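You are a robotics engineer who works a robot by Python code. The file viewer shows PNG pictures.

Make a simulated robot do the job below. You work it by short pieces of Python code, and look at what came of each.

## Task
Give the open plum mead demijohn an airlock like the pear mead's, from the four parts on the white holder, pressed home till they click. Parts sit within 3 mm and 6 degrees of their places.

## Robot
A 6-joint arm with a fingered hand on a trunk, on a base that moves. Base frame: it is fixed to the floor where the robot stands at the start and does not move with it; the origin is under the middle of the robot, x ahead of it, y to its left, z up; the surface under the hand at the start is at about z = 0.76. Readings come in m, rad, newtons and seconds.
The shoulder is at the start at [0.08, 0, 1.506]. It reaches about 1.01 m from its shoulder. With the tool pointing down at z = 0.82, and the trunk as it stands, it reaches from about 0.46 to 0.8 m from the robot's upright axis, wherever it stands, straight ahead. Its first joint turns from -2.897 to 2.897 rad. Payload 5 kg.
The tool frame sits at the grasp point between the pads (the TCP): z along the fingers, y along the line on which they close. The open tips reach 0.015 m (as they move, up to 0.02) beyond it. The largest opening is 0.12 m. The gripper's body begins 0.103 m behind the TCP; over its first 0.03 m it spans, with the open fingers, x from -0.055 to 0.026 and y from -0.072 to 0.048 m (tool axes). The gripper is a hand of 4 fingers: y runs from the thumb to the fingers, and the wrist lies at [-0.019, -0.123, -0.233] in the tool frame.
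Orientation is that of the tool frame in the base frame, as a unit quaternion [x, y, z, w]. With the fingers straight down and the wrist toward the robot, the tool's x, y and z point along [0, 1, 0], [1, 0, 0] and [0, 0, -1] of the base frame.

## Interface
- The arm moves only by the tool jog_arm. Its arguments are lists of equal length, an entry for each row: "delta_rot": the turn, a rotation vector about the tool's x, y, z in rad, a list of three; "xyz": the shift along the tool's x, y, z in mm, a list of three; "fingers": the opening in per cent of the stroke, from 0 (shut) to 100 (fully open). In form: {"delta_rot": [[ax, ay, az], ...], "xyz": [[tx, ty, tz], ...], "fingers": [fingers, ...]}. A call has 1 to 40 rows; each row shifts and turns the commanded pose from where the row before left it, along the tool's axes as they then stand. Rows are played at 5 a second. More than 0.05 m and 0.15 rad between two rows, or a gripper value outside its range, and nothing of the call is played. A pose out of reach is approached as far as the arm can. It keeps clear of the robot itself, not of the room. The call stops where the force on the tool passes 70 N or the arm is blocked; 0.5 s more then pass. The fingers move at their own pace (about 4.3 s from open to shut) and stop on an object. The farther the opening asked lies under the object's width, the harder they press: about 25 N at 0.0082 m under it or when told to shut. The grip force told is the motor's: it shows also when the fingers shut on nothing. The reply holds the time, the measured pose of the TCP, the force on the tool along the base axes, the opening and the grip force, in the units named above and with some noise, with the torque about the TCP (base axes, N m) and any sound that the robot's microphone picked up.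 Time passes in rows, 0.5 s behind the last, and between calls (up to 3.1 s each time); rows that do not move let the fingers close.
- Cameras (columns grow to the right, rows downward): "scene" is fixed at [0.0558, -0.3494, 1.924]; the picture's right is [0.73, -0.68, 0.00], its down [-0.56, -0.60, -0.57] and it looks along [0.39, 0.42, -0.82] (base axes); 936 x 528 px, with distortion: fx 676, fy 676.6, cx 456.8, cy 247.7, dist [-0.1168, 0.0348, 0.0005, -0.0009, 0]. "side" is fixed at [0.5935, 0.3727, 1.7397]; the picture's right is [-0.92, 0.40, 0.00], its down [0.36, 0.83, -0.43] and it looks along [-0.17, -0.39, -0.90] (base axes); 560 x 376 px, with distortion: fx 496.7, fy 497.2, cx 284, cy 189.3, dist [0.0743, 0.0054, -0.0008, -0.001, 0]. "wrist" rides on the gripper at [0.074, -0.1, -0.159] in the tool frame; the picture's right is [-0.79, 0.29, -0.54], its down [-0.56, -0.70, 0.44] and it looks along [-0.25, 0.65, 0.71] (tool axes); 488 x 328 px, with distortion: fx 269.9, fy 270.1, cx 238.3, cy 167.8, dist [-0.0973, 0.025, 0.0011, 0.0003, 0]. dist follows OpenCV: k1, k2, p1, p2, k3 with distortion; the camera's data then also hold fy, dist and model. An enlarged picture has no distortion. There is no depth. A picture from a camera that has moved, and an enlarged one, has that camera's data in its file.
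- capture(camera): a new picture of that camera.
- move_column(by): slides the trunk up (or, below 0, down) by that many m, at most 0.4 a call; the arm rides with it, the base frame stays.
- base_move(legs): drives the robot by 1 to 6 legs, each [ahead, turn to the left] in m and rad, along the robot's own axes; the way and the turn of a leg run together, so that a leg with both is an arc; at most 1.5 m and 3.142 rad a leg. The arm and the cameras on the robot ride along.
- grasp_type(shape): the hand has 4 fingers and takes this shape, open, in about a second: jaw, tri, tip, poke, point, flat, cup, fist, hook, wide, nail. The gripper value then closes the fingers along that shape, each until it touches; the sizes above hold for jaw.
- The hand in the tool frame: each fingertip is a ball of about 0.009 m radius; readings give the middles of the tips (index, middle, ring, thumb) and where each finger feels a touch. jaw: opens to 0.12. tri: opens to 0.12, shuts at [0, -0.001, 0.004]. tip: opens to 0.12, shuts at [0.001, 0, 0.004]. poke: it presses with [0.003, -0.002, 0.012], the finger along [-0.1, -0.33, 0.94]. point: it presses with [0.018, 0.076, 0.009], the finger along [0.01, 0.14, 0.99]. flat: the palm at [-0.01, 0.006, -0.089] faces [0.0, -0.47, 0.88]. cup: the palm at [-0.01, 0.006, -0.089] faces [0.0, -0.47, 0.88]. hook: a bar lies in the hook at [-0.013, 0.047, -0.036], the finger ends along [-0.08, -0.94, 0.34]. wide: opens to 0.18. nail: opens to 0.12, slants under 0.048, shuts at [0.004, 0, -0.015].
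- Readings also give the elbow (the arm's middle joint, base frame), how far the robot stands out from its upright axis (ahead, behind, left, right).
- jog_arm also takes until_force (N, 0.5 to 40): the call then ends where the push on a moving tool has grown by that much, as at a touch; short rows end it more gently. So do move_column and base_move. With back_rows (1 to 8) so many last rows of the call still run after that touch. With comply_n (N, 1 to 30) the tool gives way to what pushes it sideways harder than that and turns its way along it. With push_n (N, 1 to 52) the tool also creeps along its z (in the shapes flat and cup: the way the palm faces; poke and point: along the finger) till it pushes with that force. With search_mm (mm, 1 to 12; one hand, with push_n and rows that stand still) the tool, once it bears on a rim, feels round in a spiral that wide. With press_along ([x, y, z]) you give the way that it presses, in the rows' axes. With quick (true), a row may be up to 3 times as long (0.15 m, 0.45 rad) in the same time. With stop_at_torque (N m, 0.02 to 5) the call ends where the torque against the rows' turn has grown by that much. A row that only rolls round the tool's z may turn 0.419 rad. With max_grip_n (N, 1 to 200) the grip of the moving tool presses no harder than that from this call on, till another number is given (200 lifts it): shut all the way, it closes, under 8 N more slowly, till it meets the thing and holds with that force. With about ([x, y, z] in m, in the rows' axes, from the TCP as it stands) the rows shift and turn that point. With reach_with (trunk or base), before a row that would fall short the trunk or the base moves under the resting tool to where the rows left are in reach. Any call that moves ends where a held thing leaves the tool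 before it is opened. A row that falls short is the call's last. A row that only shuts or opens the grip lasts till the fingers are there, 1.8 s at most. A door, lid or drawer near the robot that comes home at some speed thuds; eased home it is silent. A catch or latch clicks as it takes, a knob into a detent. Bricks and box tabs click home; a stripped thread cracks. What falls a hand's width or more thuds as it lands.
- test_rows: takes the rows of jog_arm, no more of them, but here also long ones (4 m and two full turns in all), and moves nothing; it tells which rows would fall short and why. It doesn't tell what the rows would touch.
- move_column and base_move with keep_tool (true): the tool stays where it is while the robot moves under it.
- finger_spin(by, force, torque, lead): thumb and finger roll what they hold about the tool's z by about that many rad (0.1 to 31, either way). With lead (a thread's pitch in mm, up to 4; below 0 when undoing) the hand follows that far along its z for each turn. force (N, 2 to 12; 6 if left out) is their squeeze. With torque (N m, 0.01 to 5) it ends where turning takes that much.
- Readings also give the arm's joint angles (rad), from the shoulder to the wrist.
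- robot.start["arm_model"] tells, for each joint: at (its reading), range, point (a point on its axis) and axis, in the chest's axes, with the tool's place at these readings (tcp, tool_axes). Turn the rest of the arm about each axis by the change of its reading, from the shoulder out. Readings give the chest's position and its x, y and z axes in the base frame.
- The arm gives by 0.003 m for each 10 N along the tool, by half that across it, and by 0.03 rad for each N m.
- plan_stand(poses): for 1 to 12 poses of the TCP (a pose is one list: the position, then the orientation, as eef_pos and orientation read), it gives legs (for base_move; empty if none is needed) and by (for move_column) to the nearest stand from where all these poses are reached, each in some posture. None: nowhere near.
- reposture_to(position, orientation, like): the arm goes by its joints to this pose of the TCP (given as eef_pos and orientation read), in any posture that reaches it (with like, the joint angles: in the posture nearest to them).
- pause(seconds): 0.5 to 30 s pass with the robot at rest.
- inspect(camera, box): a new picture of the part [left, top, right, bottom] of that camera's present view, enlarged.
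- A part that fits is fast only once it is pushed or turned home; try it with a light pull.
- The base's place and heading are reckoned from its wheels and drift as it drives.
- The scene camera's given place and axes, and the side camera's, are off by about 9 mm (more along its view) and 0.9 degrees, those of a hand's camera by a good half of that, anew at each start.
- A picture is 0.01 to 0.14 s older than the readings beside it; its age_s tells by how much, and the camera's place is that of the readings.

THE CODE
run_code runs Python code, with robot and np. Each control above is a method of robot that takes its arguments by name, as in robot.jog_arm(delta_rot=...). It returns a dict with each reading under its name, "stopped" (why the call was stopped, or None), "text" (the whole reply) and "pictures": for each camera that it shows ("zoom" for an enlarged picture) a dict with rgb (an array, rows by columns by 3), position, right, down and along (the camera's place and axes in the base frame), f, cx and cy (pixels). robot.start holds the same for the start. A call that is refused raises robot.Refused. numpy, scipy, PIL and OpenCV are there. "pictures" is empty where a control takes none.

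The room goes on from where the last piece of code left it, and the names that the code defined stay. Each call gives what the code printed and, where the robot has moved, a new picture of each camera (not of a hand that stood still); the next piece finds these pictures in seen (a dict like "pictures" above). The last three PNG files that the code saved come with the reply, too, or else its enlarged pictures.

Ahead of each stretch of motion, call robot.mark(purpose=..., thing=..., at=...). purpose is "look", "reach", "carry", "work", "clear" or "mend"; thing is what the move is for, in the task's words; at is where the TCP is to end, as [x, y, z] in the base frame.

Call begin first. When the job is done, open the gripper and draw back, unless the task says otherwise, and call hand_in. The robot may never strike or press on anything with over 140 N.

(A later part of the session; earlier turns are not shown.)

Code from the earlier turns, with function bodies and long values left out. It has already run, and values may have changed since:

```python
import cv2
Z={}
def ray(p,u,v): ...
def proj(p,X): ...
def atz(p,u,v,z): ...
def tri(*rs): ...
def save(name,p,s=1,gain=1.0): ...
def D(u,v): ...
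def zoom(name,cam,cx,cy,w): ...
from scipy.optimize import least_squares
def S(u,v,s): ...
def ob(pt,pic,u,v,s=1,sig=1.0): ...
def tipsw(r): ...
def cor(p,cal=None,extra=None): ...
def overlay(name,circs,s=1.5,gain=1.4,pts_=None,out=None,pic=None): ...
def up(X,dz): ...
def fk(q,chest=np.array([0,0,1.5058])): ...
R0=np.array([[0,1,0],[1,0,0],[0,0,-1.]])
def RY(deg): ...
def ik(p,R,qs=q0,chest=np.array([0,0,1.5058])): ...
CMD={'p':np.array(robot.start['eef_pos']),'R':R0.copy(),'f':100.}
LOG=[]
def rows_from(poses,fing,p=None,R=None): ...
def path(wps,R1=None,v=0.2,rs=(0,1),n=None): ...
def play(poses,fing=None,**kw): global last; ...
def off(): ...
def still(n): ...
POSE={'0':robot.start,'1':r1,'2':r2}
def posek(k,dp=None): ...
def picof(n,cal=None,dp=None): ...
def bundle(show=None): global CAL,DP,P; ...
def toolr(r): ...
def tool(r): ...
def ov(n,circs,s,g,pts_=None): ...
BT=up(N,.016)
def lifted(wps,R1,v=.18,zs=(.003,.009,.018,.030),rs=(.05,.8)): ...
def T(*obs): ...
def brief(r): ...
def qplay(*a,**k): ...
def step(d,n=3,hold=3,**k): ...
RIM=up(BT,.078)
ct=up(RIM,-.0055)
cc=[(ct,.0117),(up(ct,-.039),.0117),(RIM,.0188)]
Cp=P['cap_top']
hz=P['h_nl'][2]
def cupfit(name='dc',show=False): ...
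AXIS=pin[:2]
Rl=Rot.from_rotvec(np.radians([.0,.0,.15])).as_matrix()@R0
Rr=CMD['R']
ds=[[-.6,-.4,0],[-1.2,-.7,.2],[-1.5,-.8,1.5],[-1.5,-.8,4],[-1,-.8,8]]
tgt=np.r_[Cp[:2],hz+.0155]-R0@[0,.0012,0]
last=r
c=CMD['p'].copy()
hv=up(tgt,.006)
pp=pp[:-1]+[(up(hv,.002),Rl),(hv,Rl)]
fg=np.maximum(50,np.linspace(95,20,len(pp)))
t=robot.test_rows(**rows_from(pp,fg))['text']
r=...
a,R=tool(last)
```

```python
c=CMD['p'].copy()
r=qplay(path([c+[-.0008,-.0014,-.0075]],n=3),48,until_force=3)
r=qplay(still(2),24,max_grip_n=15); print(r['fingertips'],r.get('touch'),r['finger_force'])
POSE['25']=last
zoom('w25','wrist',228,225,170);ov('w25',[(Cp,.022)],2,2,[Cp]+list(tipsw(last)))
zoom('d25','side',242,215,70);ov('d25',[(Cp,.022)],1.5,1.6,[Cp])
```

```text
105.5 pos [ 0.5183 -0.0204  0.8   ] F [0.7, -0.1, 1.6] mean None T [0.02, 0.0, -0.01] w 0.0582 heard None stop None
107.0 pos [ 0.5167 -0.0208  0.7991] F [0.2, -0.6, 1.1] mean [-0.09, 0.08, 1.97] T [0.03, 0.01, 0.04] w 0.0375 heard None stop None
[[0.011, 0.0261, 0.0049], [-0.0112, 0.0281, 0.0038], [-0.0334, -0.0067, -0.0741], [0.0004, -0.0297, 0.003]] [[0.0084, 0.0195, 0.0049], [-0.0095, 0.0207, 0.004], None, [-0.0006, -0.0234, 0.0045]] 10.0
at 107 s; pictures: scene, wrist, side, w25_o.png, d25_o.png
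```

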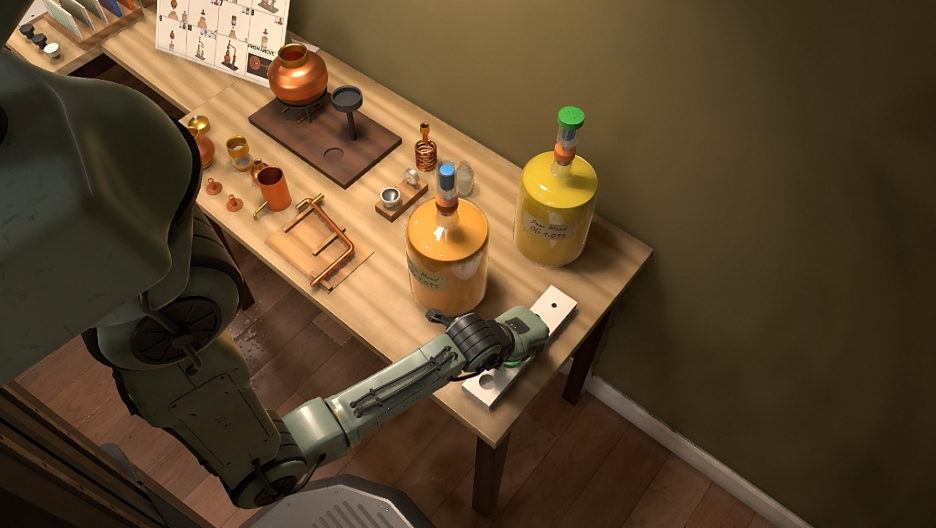

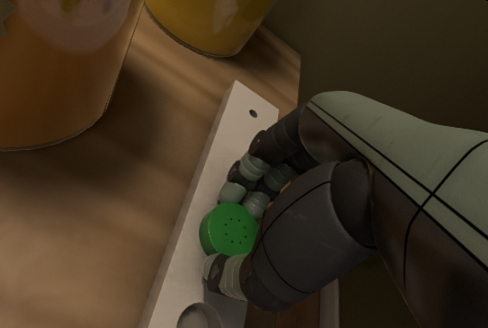

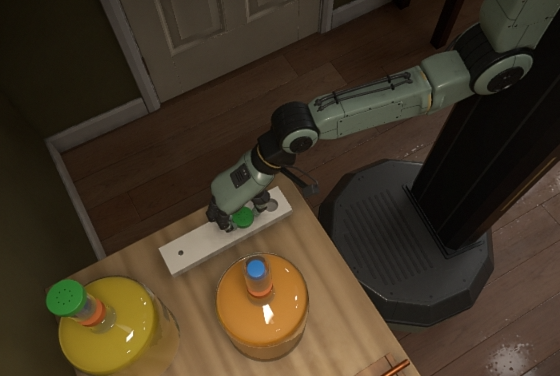

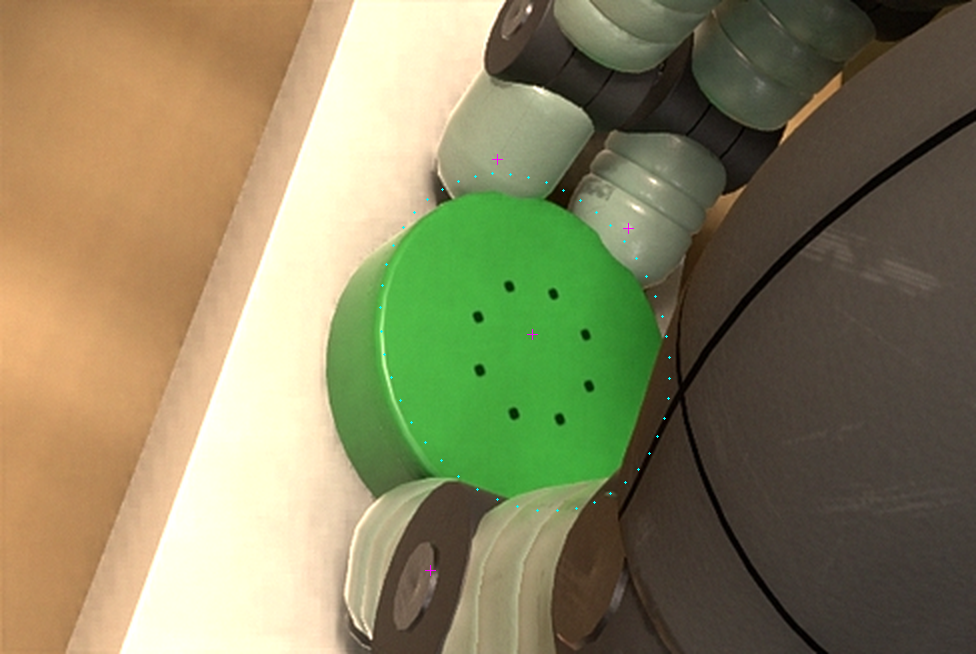

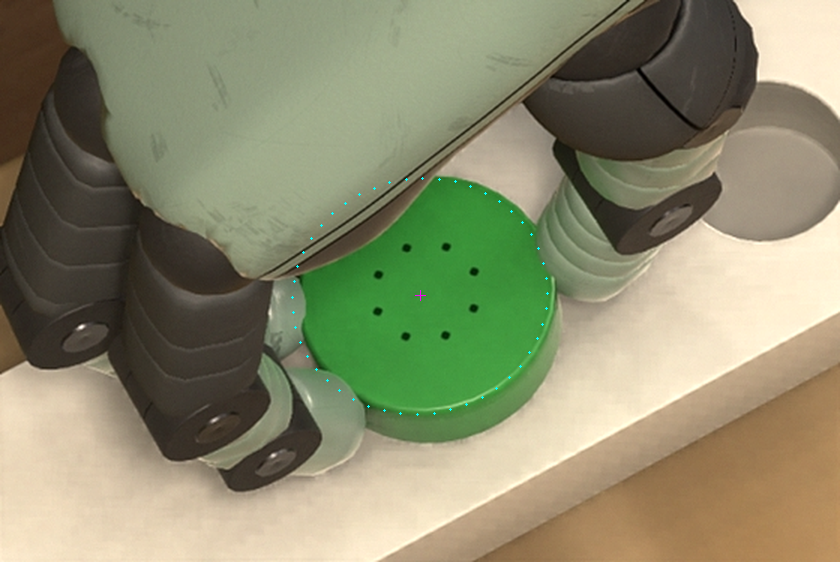

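```python
CMD['p']=tool(last)[0]+[0,-.0005,-.001]; c=CMD['p'].copy()
tgt=up(RIM,.0225)+[.0008,-.0003,0]
robot.mark(purpose='carry',thing='green cap onto the airlock body',at=up(RIM,.004).round(4).tolist())
pp=lifted([up(c,.08),[.526,.015,1.05],[.54,.105,1.15],tgt+[-.002,-.012,.008],tgt],Rl)
print(np.array([a for a,_ in pp]).round(3))
t=robot.test_rows(**rows_from(pp,20))['text'];print(t)
if t.startswith('every'): r=qplay(pp,20)
print(r['fingertips'],r.get('touch'),r['finger_force'])
POSE['26']=last; a,R=tool(last)
ax=np.r_[AXIS,a[2]]
c3=[(ax,.0222),(up(ax,-.0145),.0222),(RIM,.0188)]
zoom('s26','scene',448,165,130);ov('s26',c3,1.5,1.6,[ax])
zoom('d26','side',259,268,70);ov('d26',c3,2,1.5,[ax])
zoom('w26','wrist',222,232,130);ov('w26',c3,2.5,1.6,[ax])
```

```text
[[ 0.517 -0.021  0.801]
 [ 0.517 -0.021  0.807]
 [ 0.517 -0.021  0.816]
 [ 0.517 -0.021  0.828]
 [ 0.517 -0.021  0.851]
 [ 0.517 -0.021  0.88 ]
 [ 0.517 -0.019  0.915]
 [ 0.519 -0.014  0.949]
 [ 0.521 -0.006  0.983]
 [ 0.523  0.003  1.017]
 [ 0.526  0.015  1.049]
 [ 0.529  0.03   1.081]
 [ 0.531  0.048  1.11 ]
 [ 0.535  0.072  1.135]
 [ 0.54   0.102  1.15 ]
 [ 0.545  0.136  1.149]
 [ 0.55   0.165  1.146]
 [ 0.553  0.181  1.14 ]
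 [ 0.553  0.185  1.137]]
every row is in reach
fingertips at the last pose, as now bent (base frame): [[0.58, 0.197, 1.133], [0.582, 0.175, 1.134], [0.547, 0.153, 1.212], [0.524, 0.186, 1.135]]
111.3 pos [0.5558 0.1864 1.138 ] F [-0.2, 0.5, 0.4] mean None T [-0.02, -0.02, 0.0] w 0.0369 heard None stop None
[[0.011, 0.0261, 0.0049], [-0.0113, 0.0266, 0.0039], [-0.0328, -0.0056, -0.0783], [-0.0014, -0.0302, 0.0042]] [[0.0078, 0.0205, 0.0045], [-0.0095, 0.0216, 0.0038], None, [-0.002, -0.0231, 0.0041]] 10.8
at 111 s; pictures: scene, wrist, side, s26_o.png, d26_o.png, w26_o.png
```

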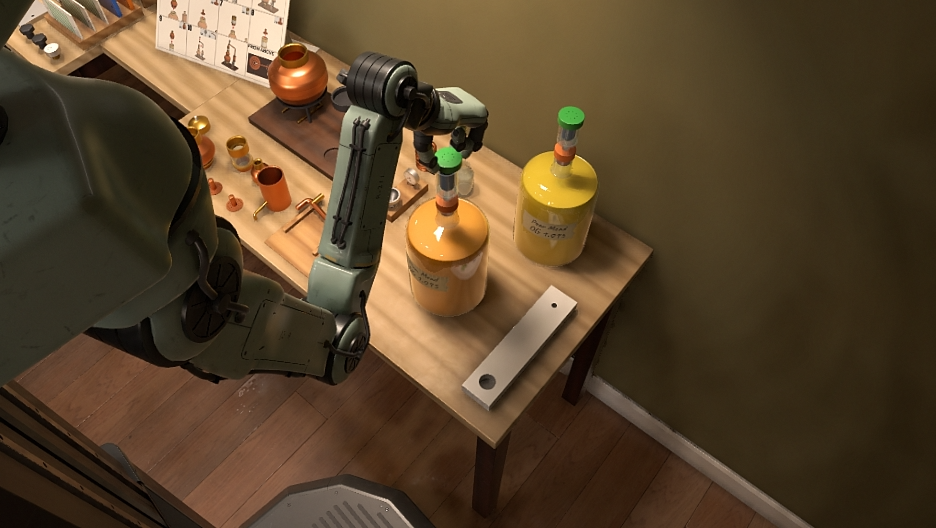

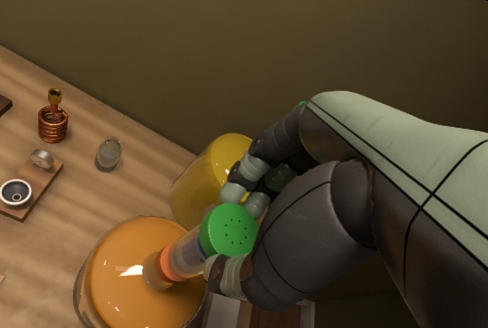

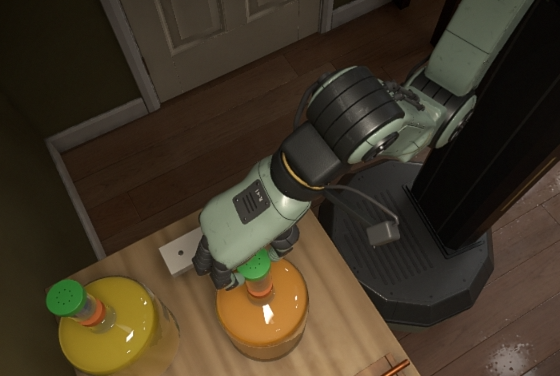

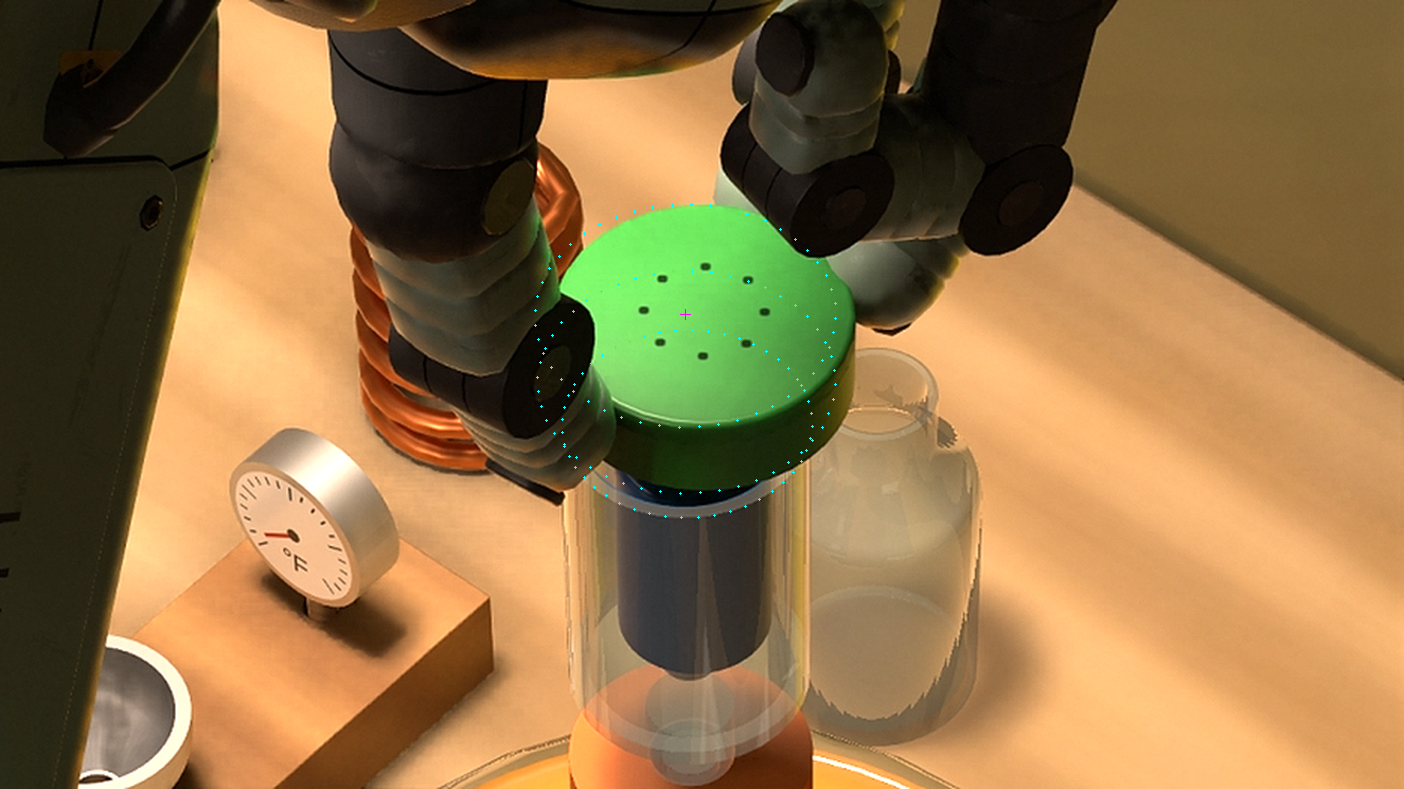

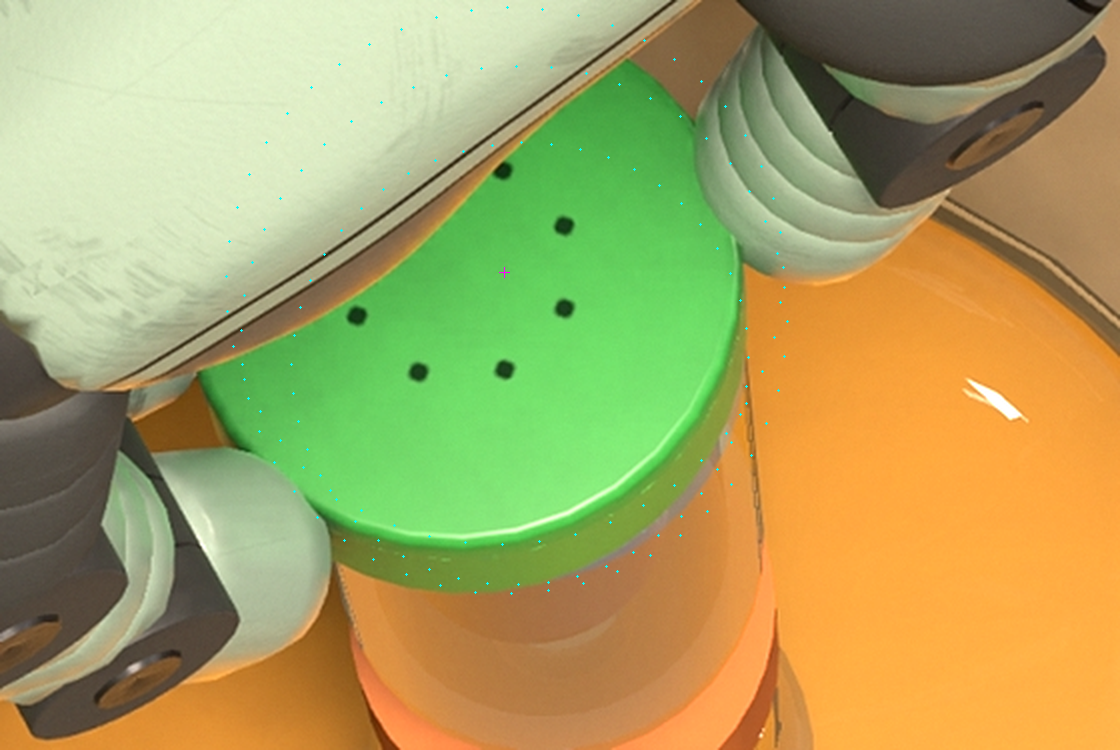

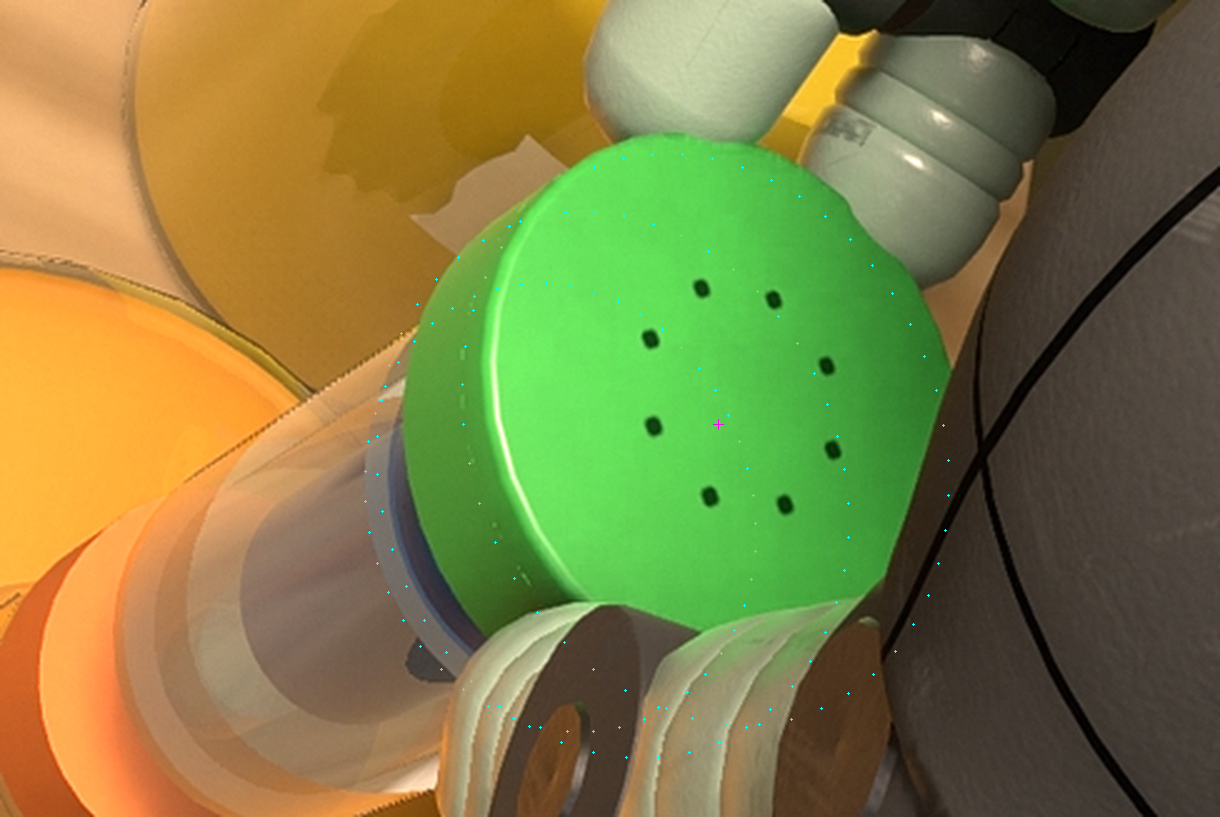

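```python
def dots(p):
    a=p['rgb'].astype(float); g=a[...,1]-.5*(a[...,0]+a[...,2])
    bg=cv2.medianBlur(p['rgb'],21).astype(float); gb=bg[...,1]-.5*(bg[...,0]+bg[...,2])
    m=((gb>45)&(a[...,1]<.6*bg[...,1])).astype(np.uint8)
    n,lab,st,ce=cv2.connectedComponentsWithStats(m)
    return np.array([ce[i] for i in range(1,n) if 12<st[i,4]<130 and .5<st[i,2]/st[i,3]<2 and st[i,4]>.6*st[i,2]*st[i,3]])
def capfit(z0=None):
    ps=[zoom('sc','scene',448,170,130),zoom('dc2','side',259,272,70)]; pc=[picof('sc'),picof('dc2')]; ds=[dots(p) for p in ps]
    z0=z0 or tool(last)[0][2]
    X0=np.mean([atz(pc[0],u,v,z0) for u,v in ds[0]],axis=0)
    def f(x):
        t=x[3]+np.arange(8)*np.pi/4; L=x[4]*np.c_[np.cos(t),np.sin(t)]
        X=x[:3]+np.c_[L,L@x[5:7]]; o=[]
        for p,d in zip(pc,ds):
            uv=proj(p,X); e=d[:,None]-uv[None]; j=np.argmin((e**2).sum(2),1); o.append(e[np.arange(len(d)),j].ravel())
        return np.concatenate(o)
    s=min([least_squares(f,np.r_[X0,t0,.009,0,0],loss='soft_l1',x_scale=[.001]*3+[.1,.001,.1,.1]) for t0 in(0,.26,.52)],key=lambda s:s.cost)
    cs_=[]
    for i,(p,d) in enumerate(zip(pc,ds)):
        e=s.fun[:2*len(ds[0])] if i==0 else s.fun[2*len(ds[0]):]
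        cs_.append(ray(p,*(proj(p,s.x[:3])[0]+np.median(e.reshape(-1,2),axis=0))))
    X,e=tri(*cs_)
    print('cap off mm',((X-np.r_[AXIS,RIM[2]])*1e3).round(2),'slope deg',np.degrees(s.x[5:7]).round(1),[len(d) for d in ds],round(e[0]*1e3,2))
    return X
X=capfit()
d=np.r_[AXIS,RIM[2]+.0165]-X
r=step(d*1e3,4,0,fing=15,max_grip_n=18); print(r['finger_force'])
X=capfit(); save('sc',Z['sc'],1.5,1.5)
```

```text
cap off mm [ 2.89 -1.31 23.78] slope deg [-0.2  0.5] [8, 6] 0.32
112.5 pos [0.5514 0.1869 1.1304] F [-0.4, -0.3, 0.7] mean None T [0.0, 0.03, 0.0] w 0.0381 heard None stop None
12.8
cap off mm [-1.04 -0.39 16.58] slope deg [-0.  1.] [8, 5] 0.3
at 113 s; pictures: scene, wrist, side, sc.png
```

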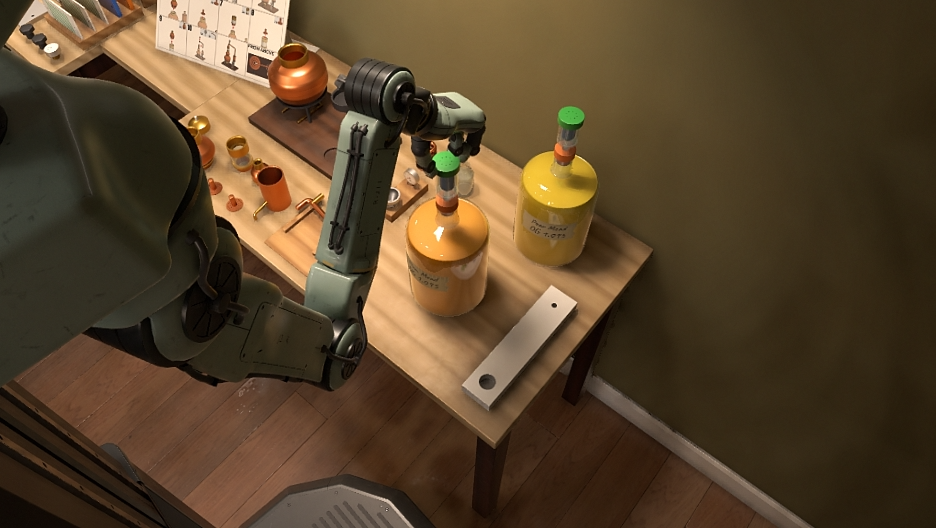

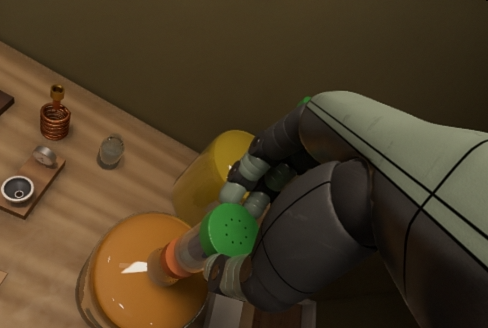

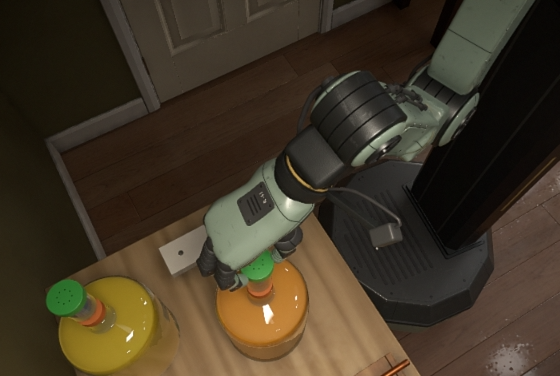

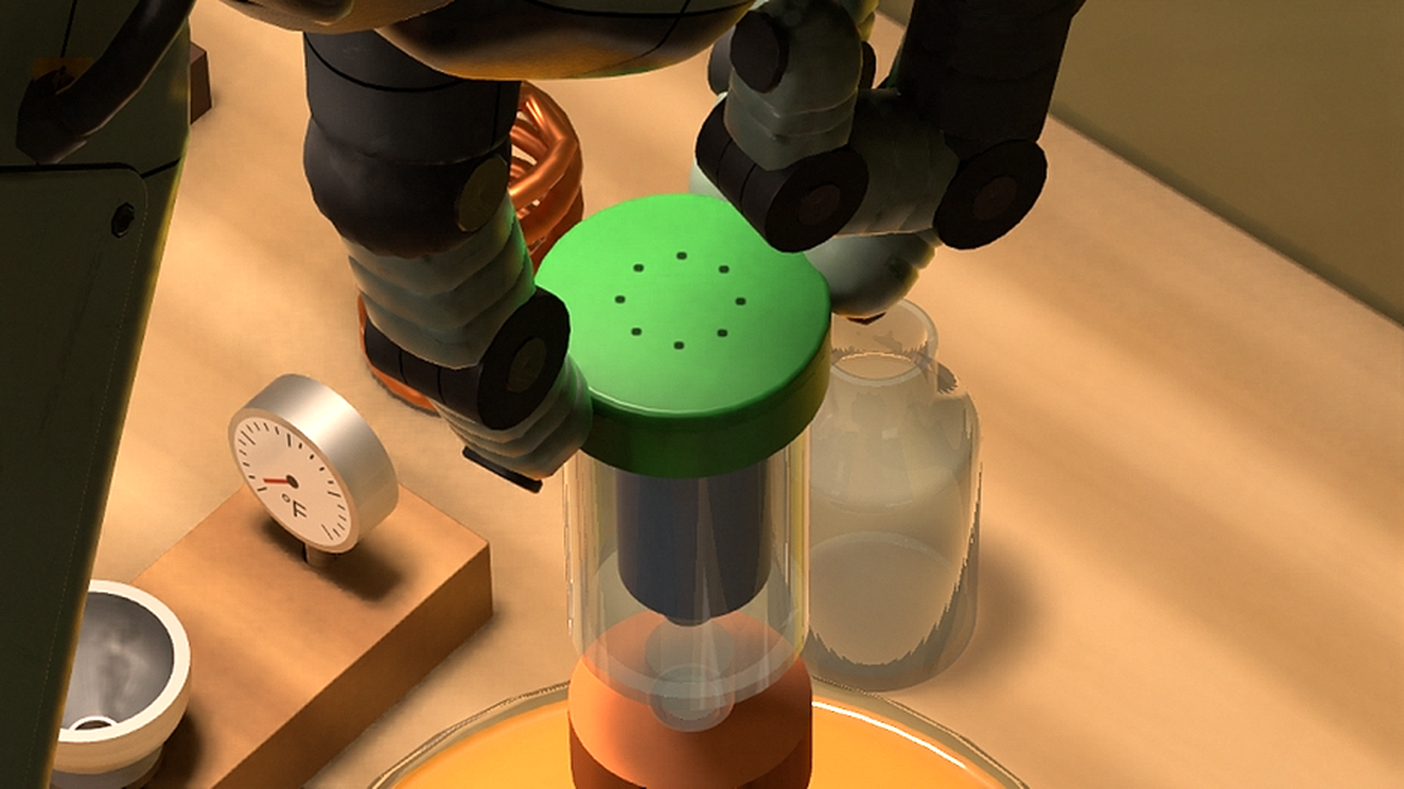

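```python
r=step([.65,.3,-1.8],2,0); X=capfit()
o=(X-np.r_[AXIS,RIM[2]])*1e3
if np.hypot(*o[:2])<.8:
    r=step([-.6*o[0],-.6*o[1],-6],3,2); X=capfit()
save('sc',Z['sc'],1.5,1.5)
```

```text
113.2 pos [0.5531 0.1868 1.1289] F [0.0, -0.3, 0.4] mean None T [0.01, 0.01, 0.01] w 0.0381 heard None stop None
cap off mm [ 0.4  -0.14 15.46] slope deg [0.1 1.1] [8, 5] 0.31
114.3 pos [0.5534 0.1871 1.1229] F [-0.4, -0.3, 0.1] mean [-0.17, 0.14, 0.25] T [-0.01, -0.01, 0.0] w 0.0383 heard None stop None
cap off mm [0.66 0.06 9.07] slope deg [-0.2  0.9] [8, 6] 0.27
at 114 s; pictures: scene, wrist, side, sc.png
```

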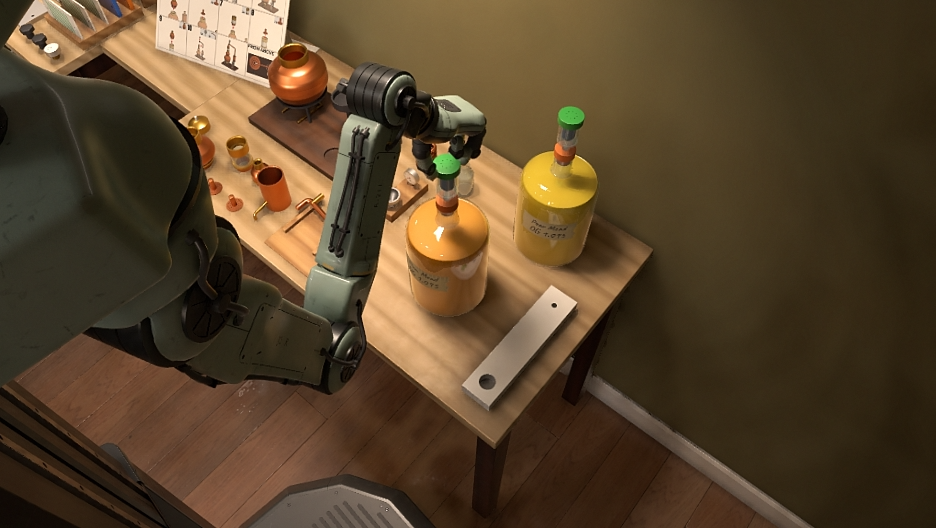

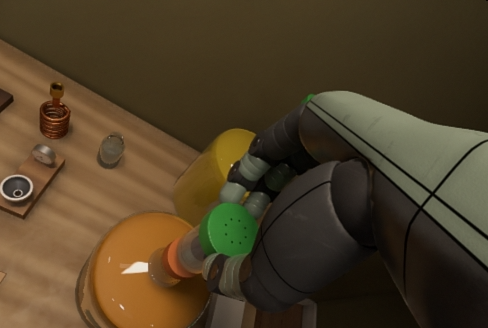

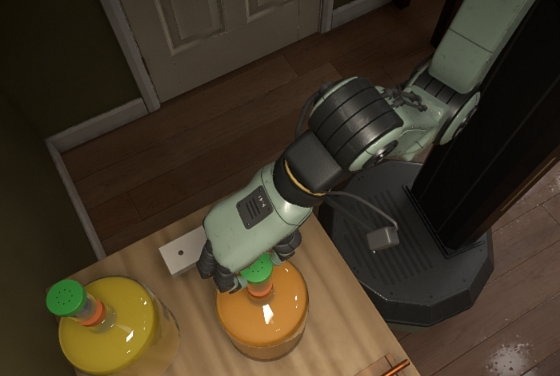

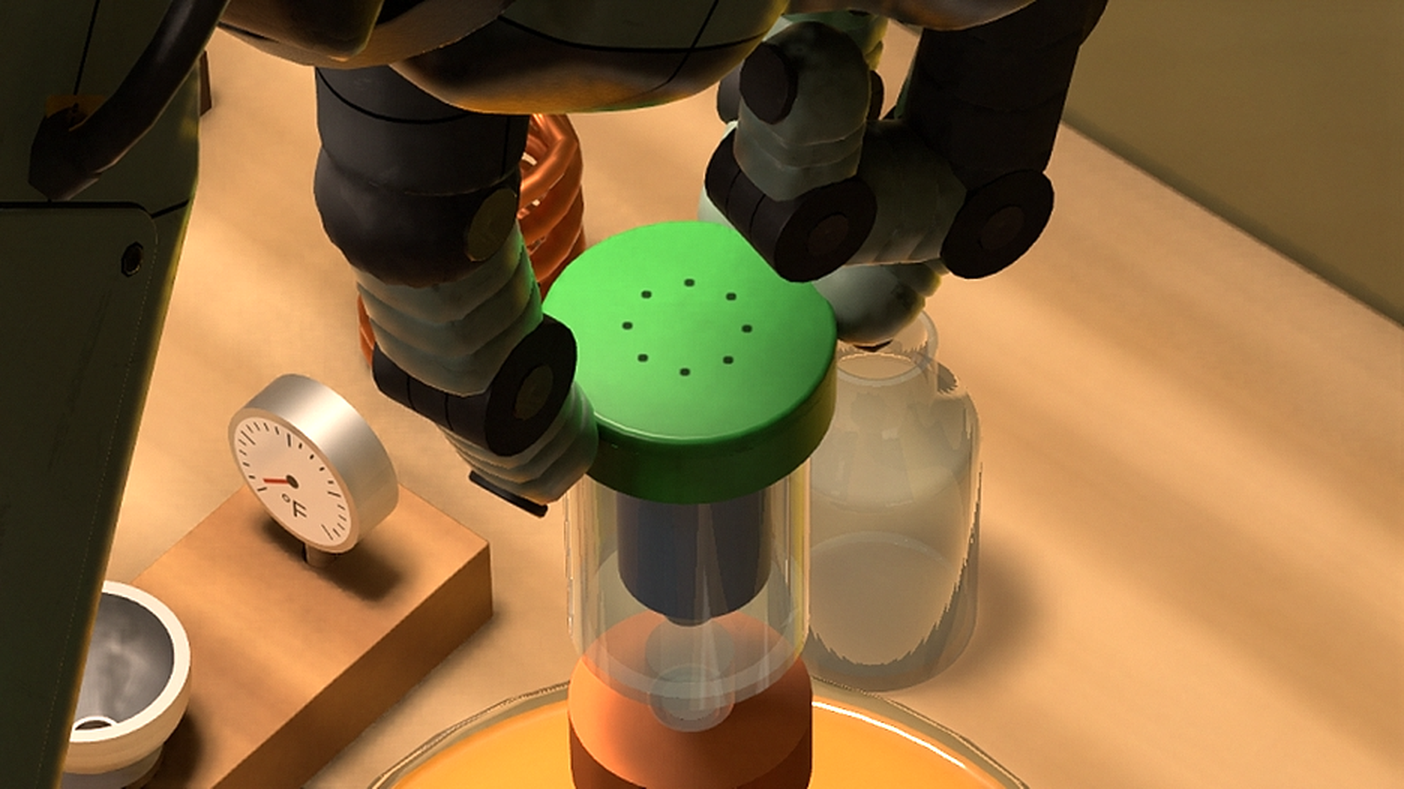

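```python
r=step([-.45,-.05,-4.8],3,2); X=capfit()
robot.mark(purpose='work',thing='press the green cap home',at=up(tool(last)[0],-.002).round(4).tolist())
o=(X-np.r_[AXIS,RIM[2]])*1e3
if not r.get('heard'):
    F=np.array(r['mean force'])
    r=step([F[0]/4-.4*o[0],F[1]/4-.4*o[1],-5.5],4,3); X=capfit()
print(r['fingertips'],r.get('touch'),r['finger_force'])
save('sc',Z['sc'],1.5,1.5)
```

```text
115.8 pos [0.5517 0.1864 1.1191] F [0.1, 0.3, 2.6] mean [1.27, 0.13, 2.66] T [0.0, -0.05, 0.01] w 0.0364 heard None stop None
cap off mm [-0.49  0.03  5.93] slope deg [0.1 1. ] [8, 5] 0.31
117.3 pos [0.5516 0.1872 1.1172] F [0.4, 1.6, 10.3] mean [1.47, 0.76, 10.03] T [0.01, 0.01, -0.03] w 0.0364 heard None stop None
cap off mm [-0.75 -0.05  5.65] slope deg [1.1 0.2] [8, 4] 0.27
[[0.0107, 0.0258, 0.0047], [-0.0121, 0.0275, 0.0045], [-0.0328, -0.0056, -0.0783], [0.0011, -0.0292, 0.0025]] [[0.0092, 0.0195, 0.0041], [-0.0097, 0.0211, 0.0017], None, [-0.0008, -0.0222, 0.0022]] 17.7
at 117 s; pictures: scene, wrist, side, sc.png
```

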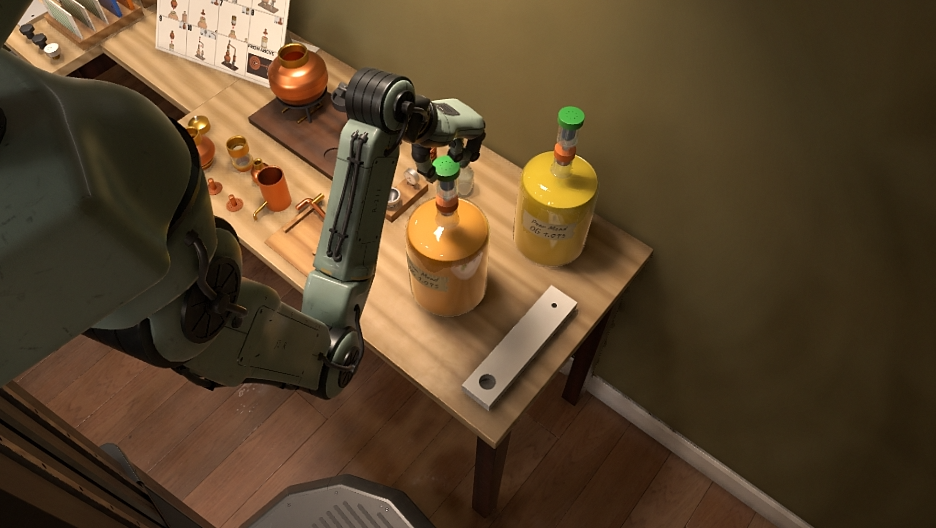

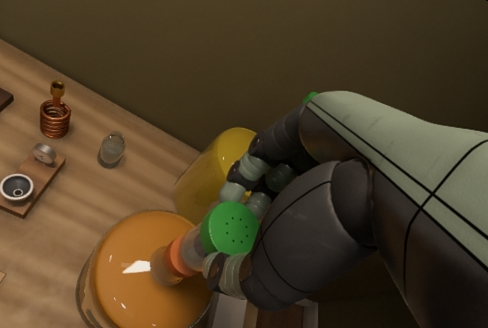

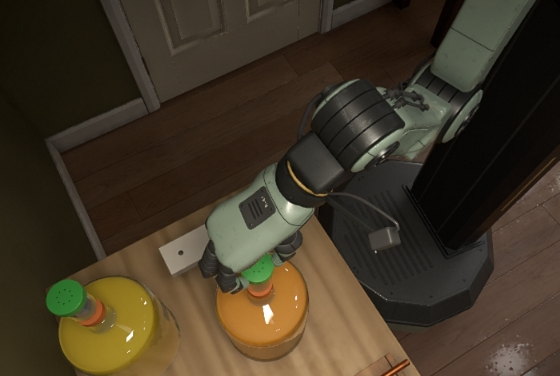

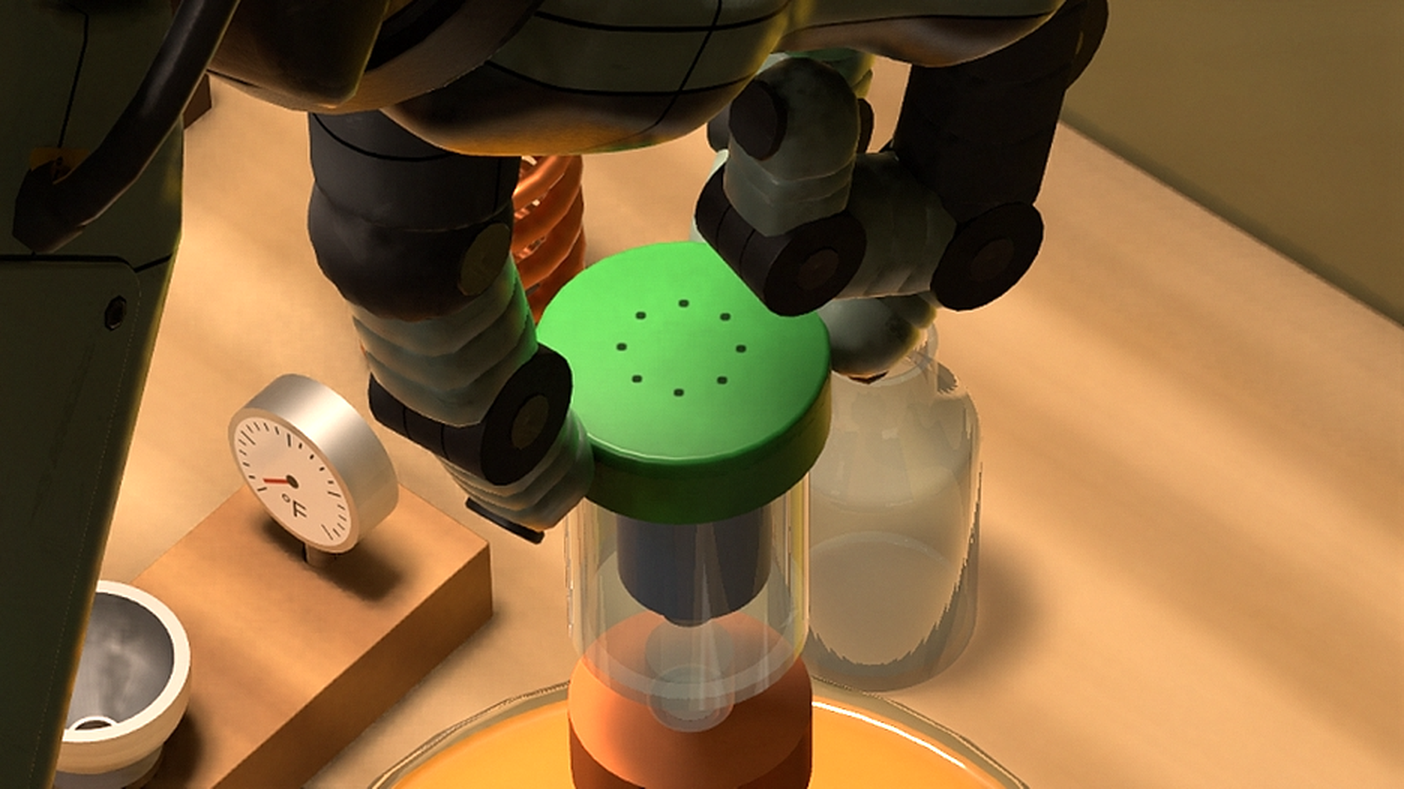

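```python
r=step([.8,.25,-.3],2,3); X=capfit()
if not r.get('heard'):
    F=np.array(r['mean force']); o=(X-np.r_[AXIS,RIM[2]])*1e3
    r=step([F[0]/3-.4*o[0]+.25,F[1]/3-.4*o[1]+.05,-3.5],3,3); X=capfit()
print(r['fingertips'],r.get('touch'),r['finger_force'])
save('sc',Z['sc'],1.5,1.5)
```

```text
118.4 pos [0.5523 0.1882 1.1177] F [-0.5, 0.2, 10.4] mean [-0.58, -0.05, 10.08] T [0.02, -0.02, -0.01] w 0.0367 heard None stop None
cap off mm [-0.38  0.46  5.32] slope deg [ 1.1 -1. ] [8, 4] 0.3
119.7 pos [0.5526 0.1877 1.1154] F [-0.3, 1.6, 16.7] mean [-0.29, 0.64, 15.85] T [0.0, 0.01, -0.05] w 0.0367 heard snap stop None
cap off mm [0.07 0.02 4.81] slope deg [0.4 0.7] [8, 4] 0.28
[[0.0115, 0.0251, 0.0039], [-0.0121, 0.0275, 0.0045], [-0.0328, -0.0056, -0.0783], [0.0005, -0.0284, 0.0032]] [[0.0096, 0.0203, 0.0036], [-0.0104, 0.0208, 0.0029], None, [-0.0016, -0.0221, 0.0031]] 18.5
at 120 s; pictures: scene, wrist, side, sc.png
```

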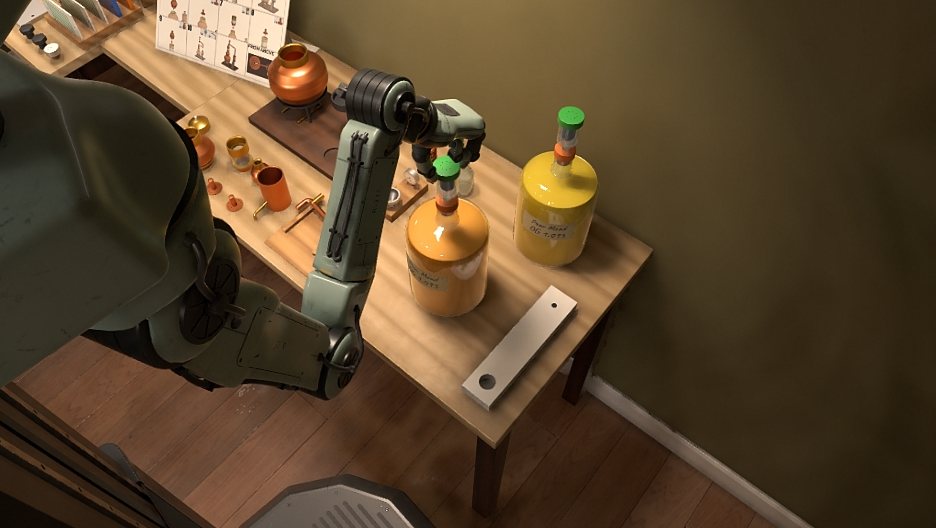

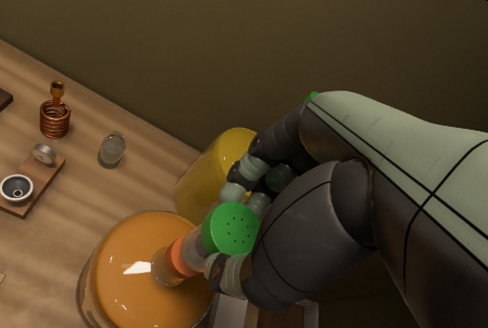

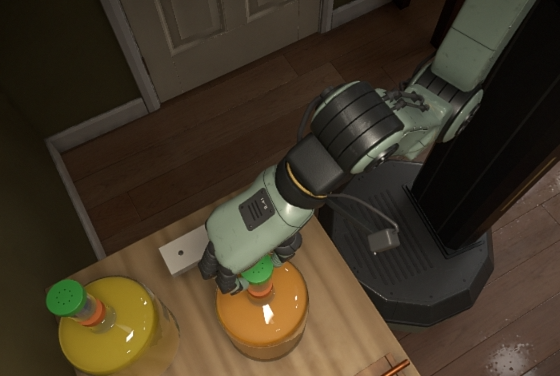

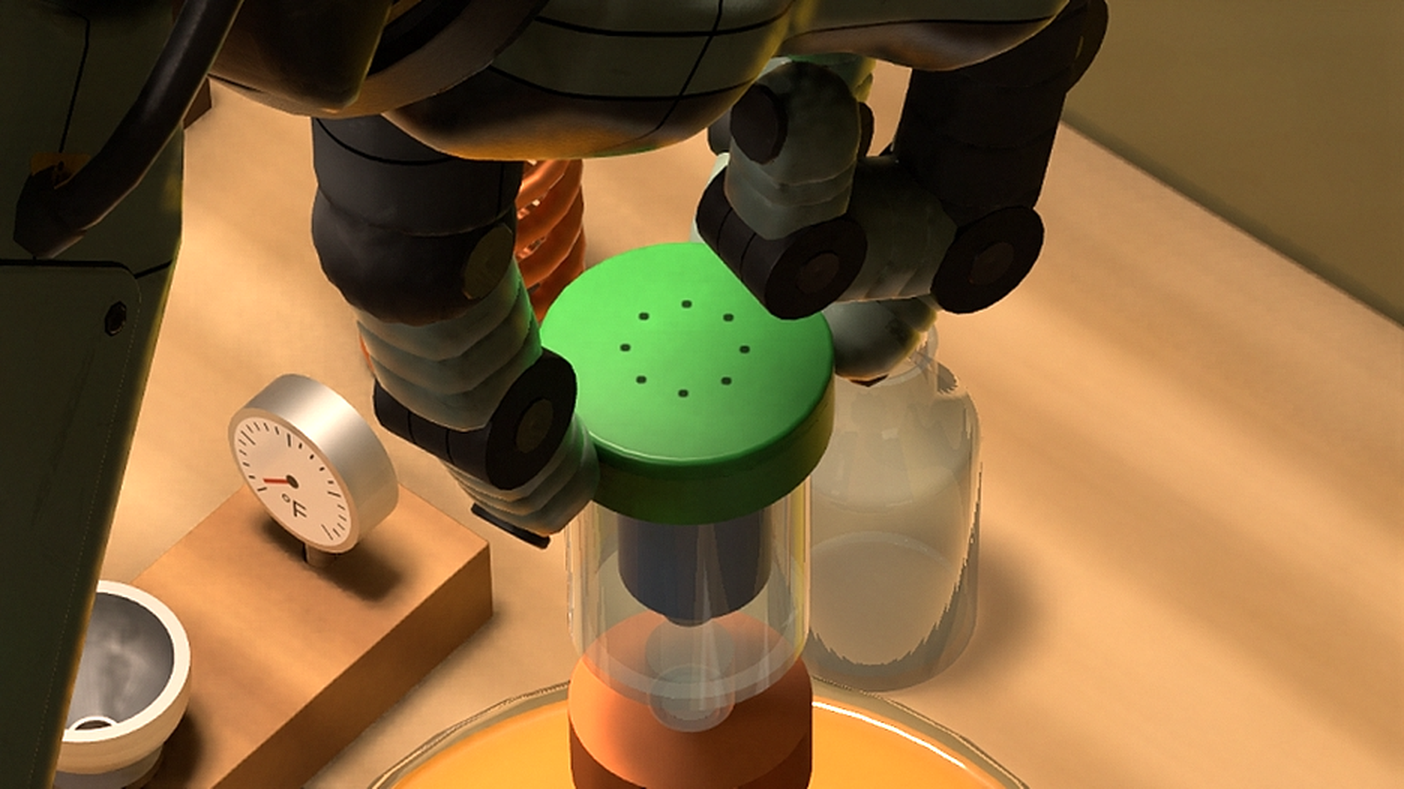

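```python
robot.mark(purpose='work',thing='light pull on the green cap',at=up(tool(last)[0],.002).round(4).tolist())
for i in range(6):
    F=np.array(last['mean force'])
    if F[2]<-1.0 or (i and last.get('heard')): break
    dz=4.2 if F[2]>8 else min(1.9,(F[2]+1.7)/1.85)
    k=(.13,.05) if F[2]>8 else (.4,.3)
    r=step([(F[0]+k[0]*dz)/3.5,(F[1]+k[1]*dz)/3.5,dz],2,3)
X=capfit(); ov('sc',cc+[(BT,.0195)],1.5,1.5)
```

```text
120.8 pos [0.5521 0.1881 1.1161] F [0.6, 1.7, 8.1] mean [1.0, 1.69, 8.73] T [0.06, 0.02, -0.04] w 0.0362 heard None stop None
122.3 pos [0.5521 0.1872 1.1171] F [0.2, -0.9, 1.1] mean [-0.04, -1.16, 1.77] T [-0.03, 0.01, -0.05] w 0.0365 heard None stop None
123.4 pos [0.5522 0.1874 1.1175] F [0.8, -0.8, 0.2] mean [0.32, -0.9, 0.23] T [-0.01, 0.0, -0.01] w 0.0366 heard None stop None
124.6 pos [0.5527 0.1871 1.1183] F [-0.8, -1.4, -3.1] mean [-0.76, -1.03, -2.45] T [0.03, 0.03, -0.02] w 0.0364 heard None stop None
cap off mm [0.1  0.35 4.88] slope deg [0.3 0.6] [8, 4] 0.29
at 125 s; pictures: scene, wrist, side, sc_o.png
```

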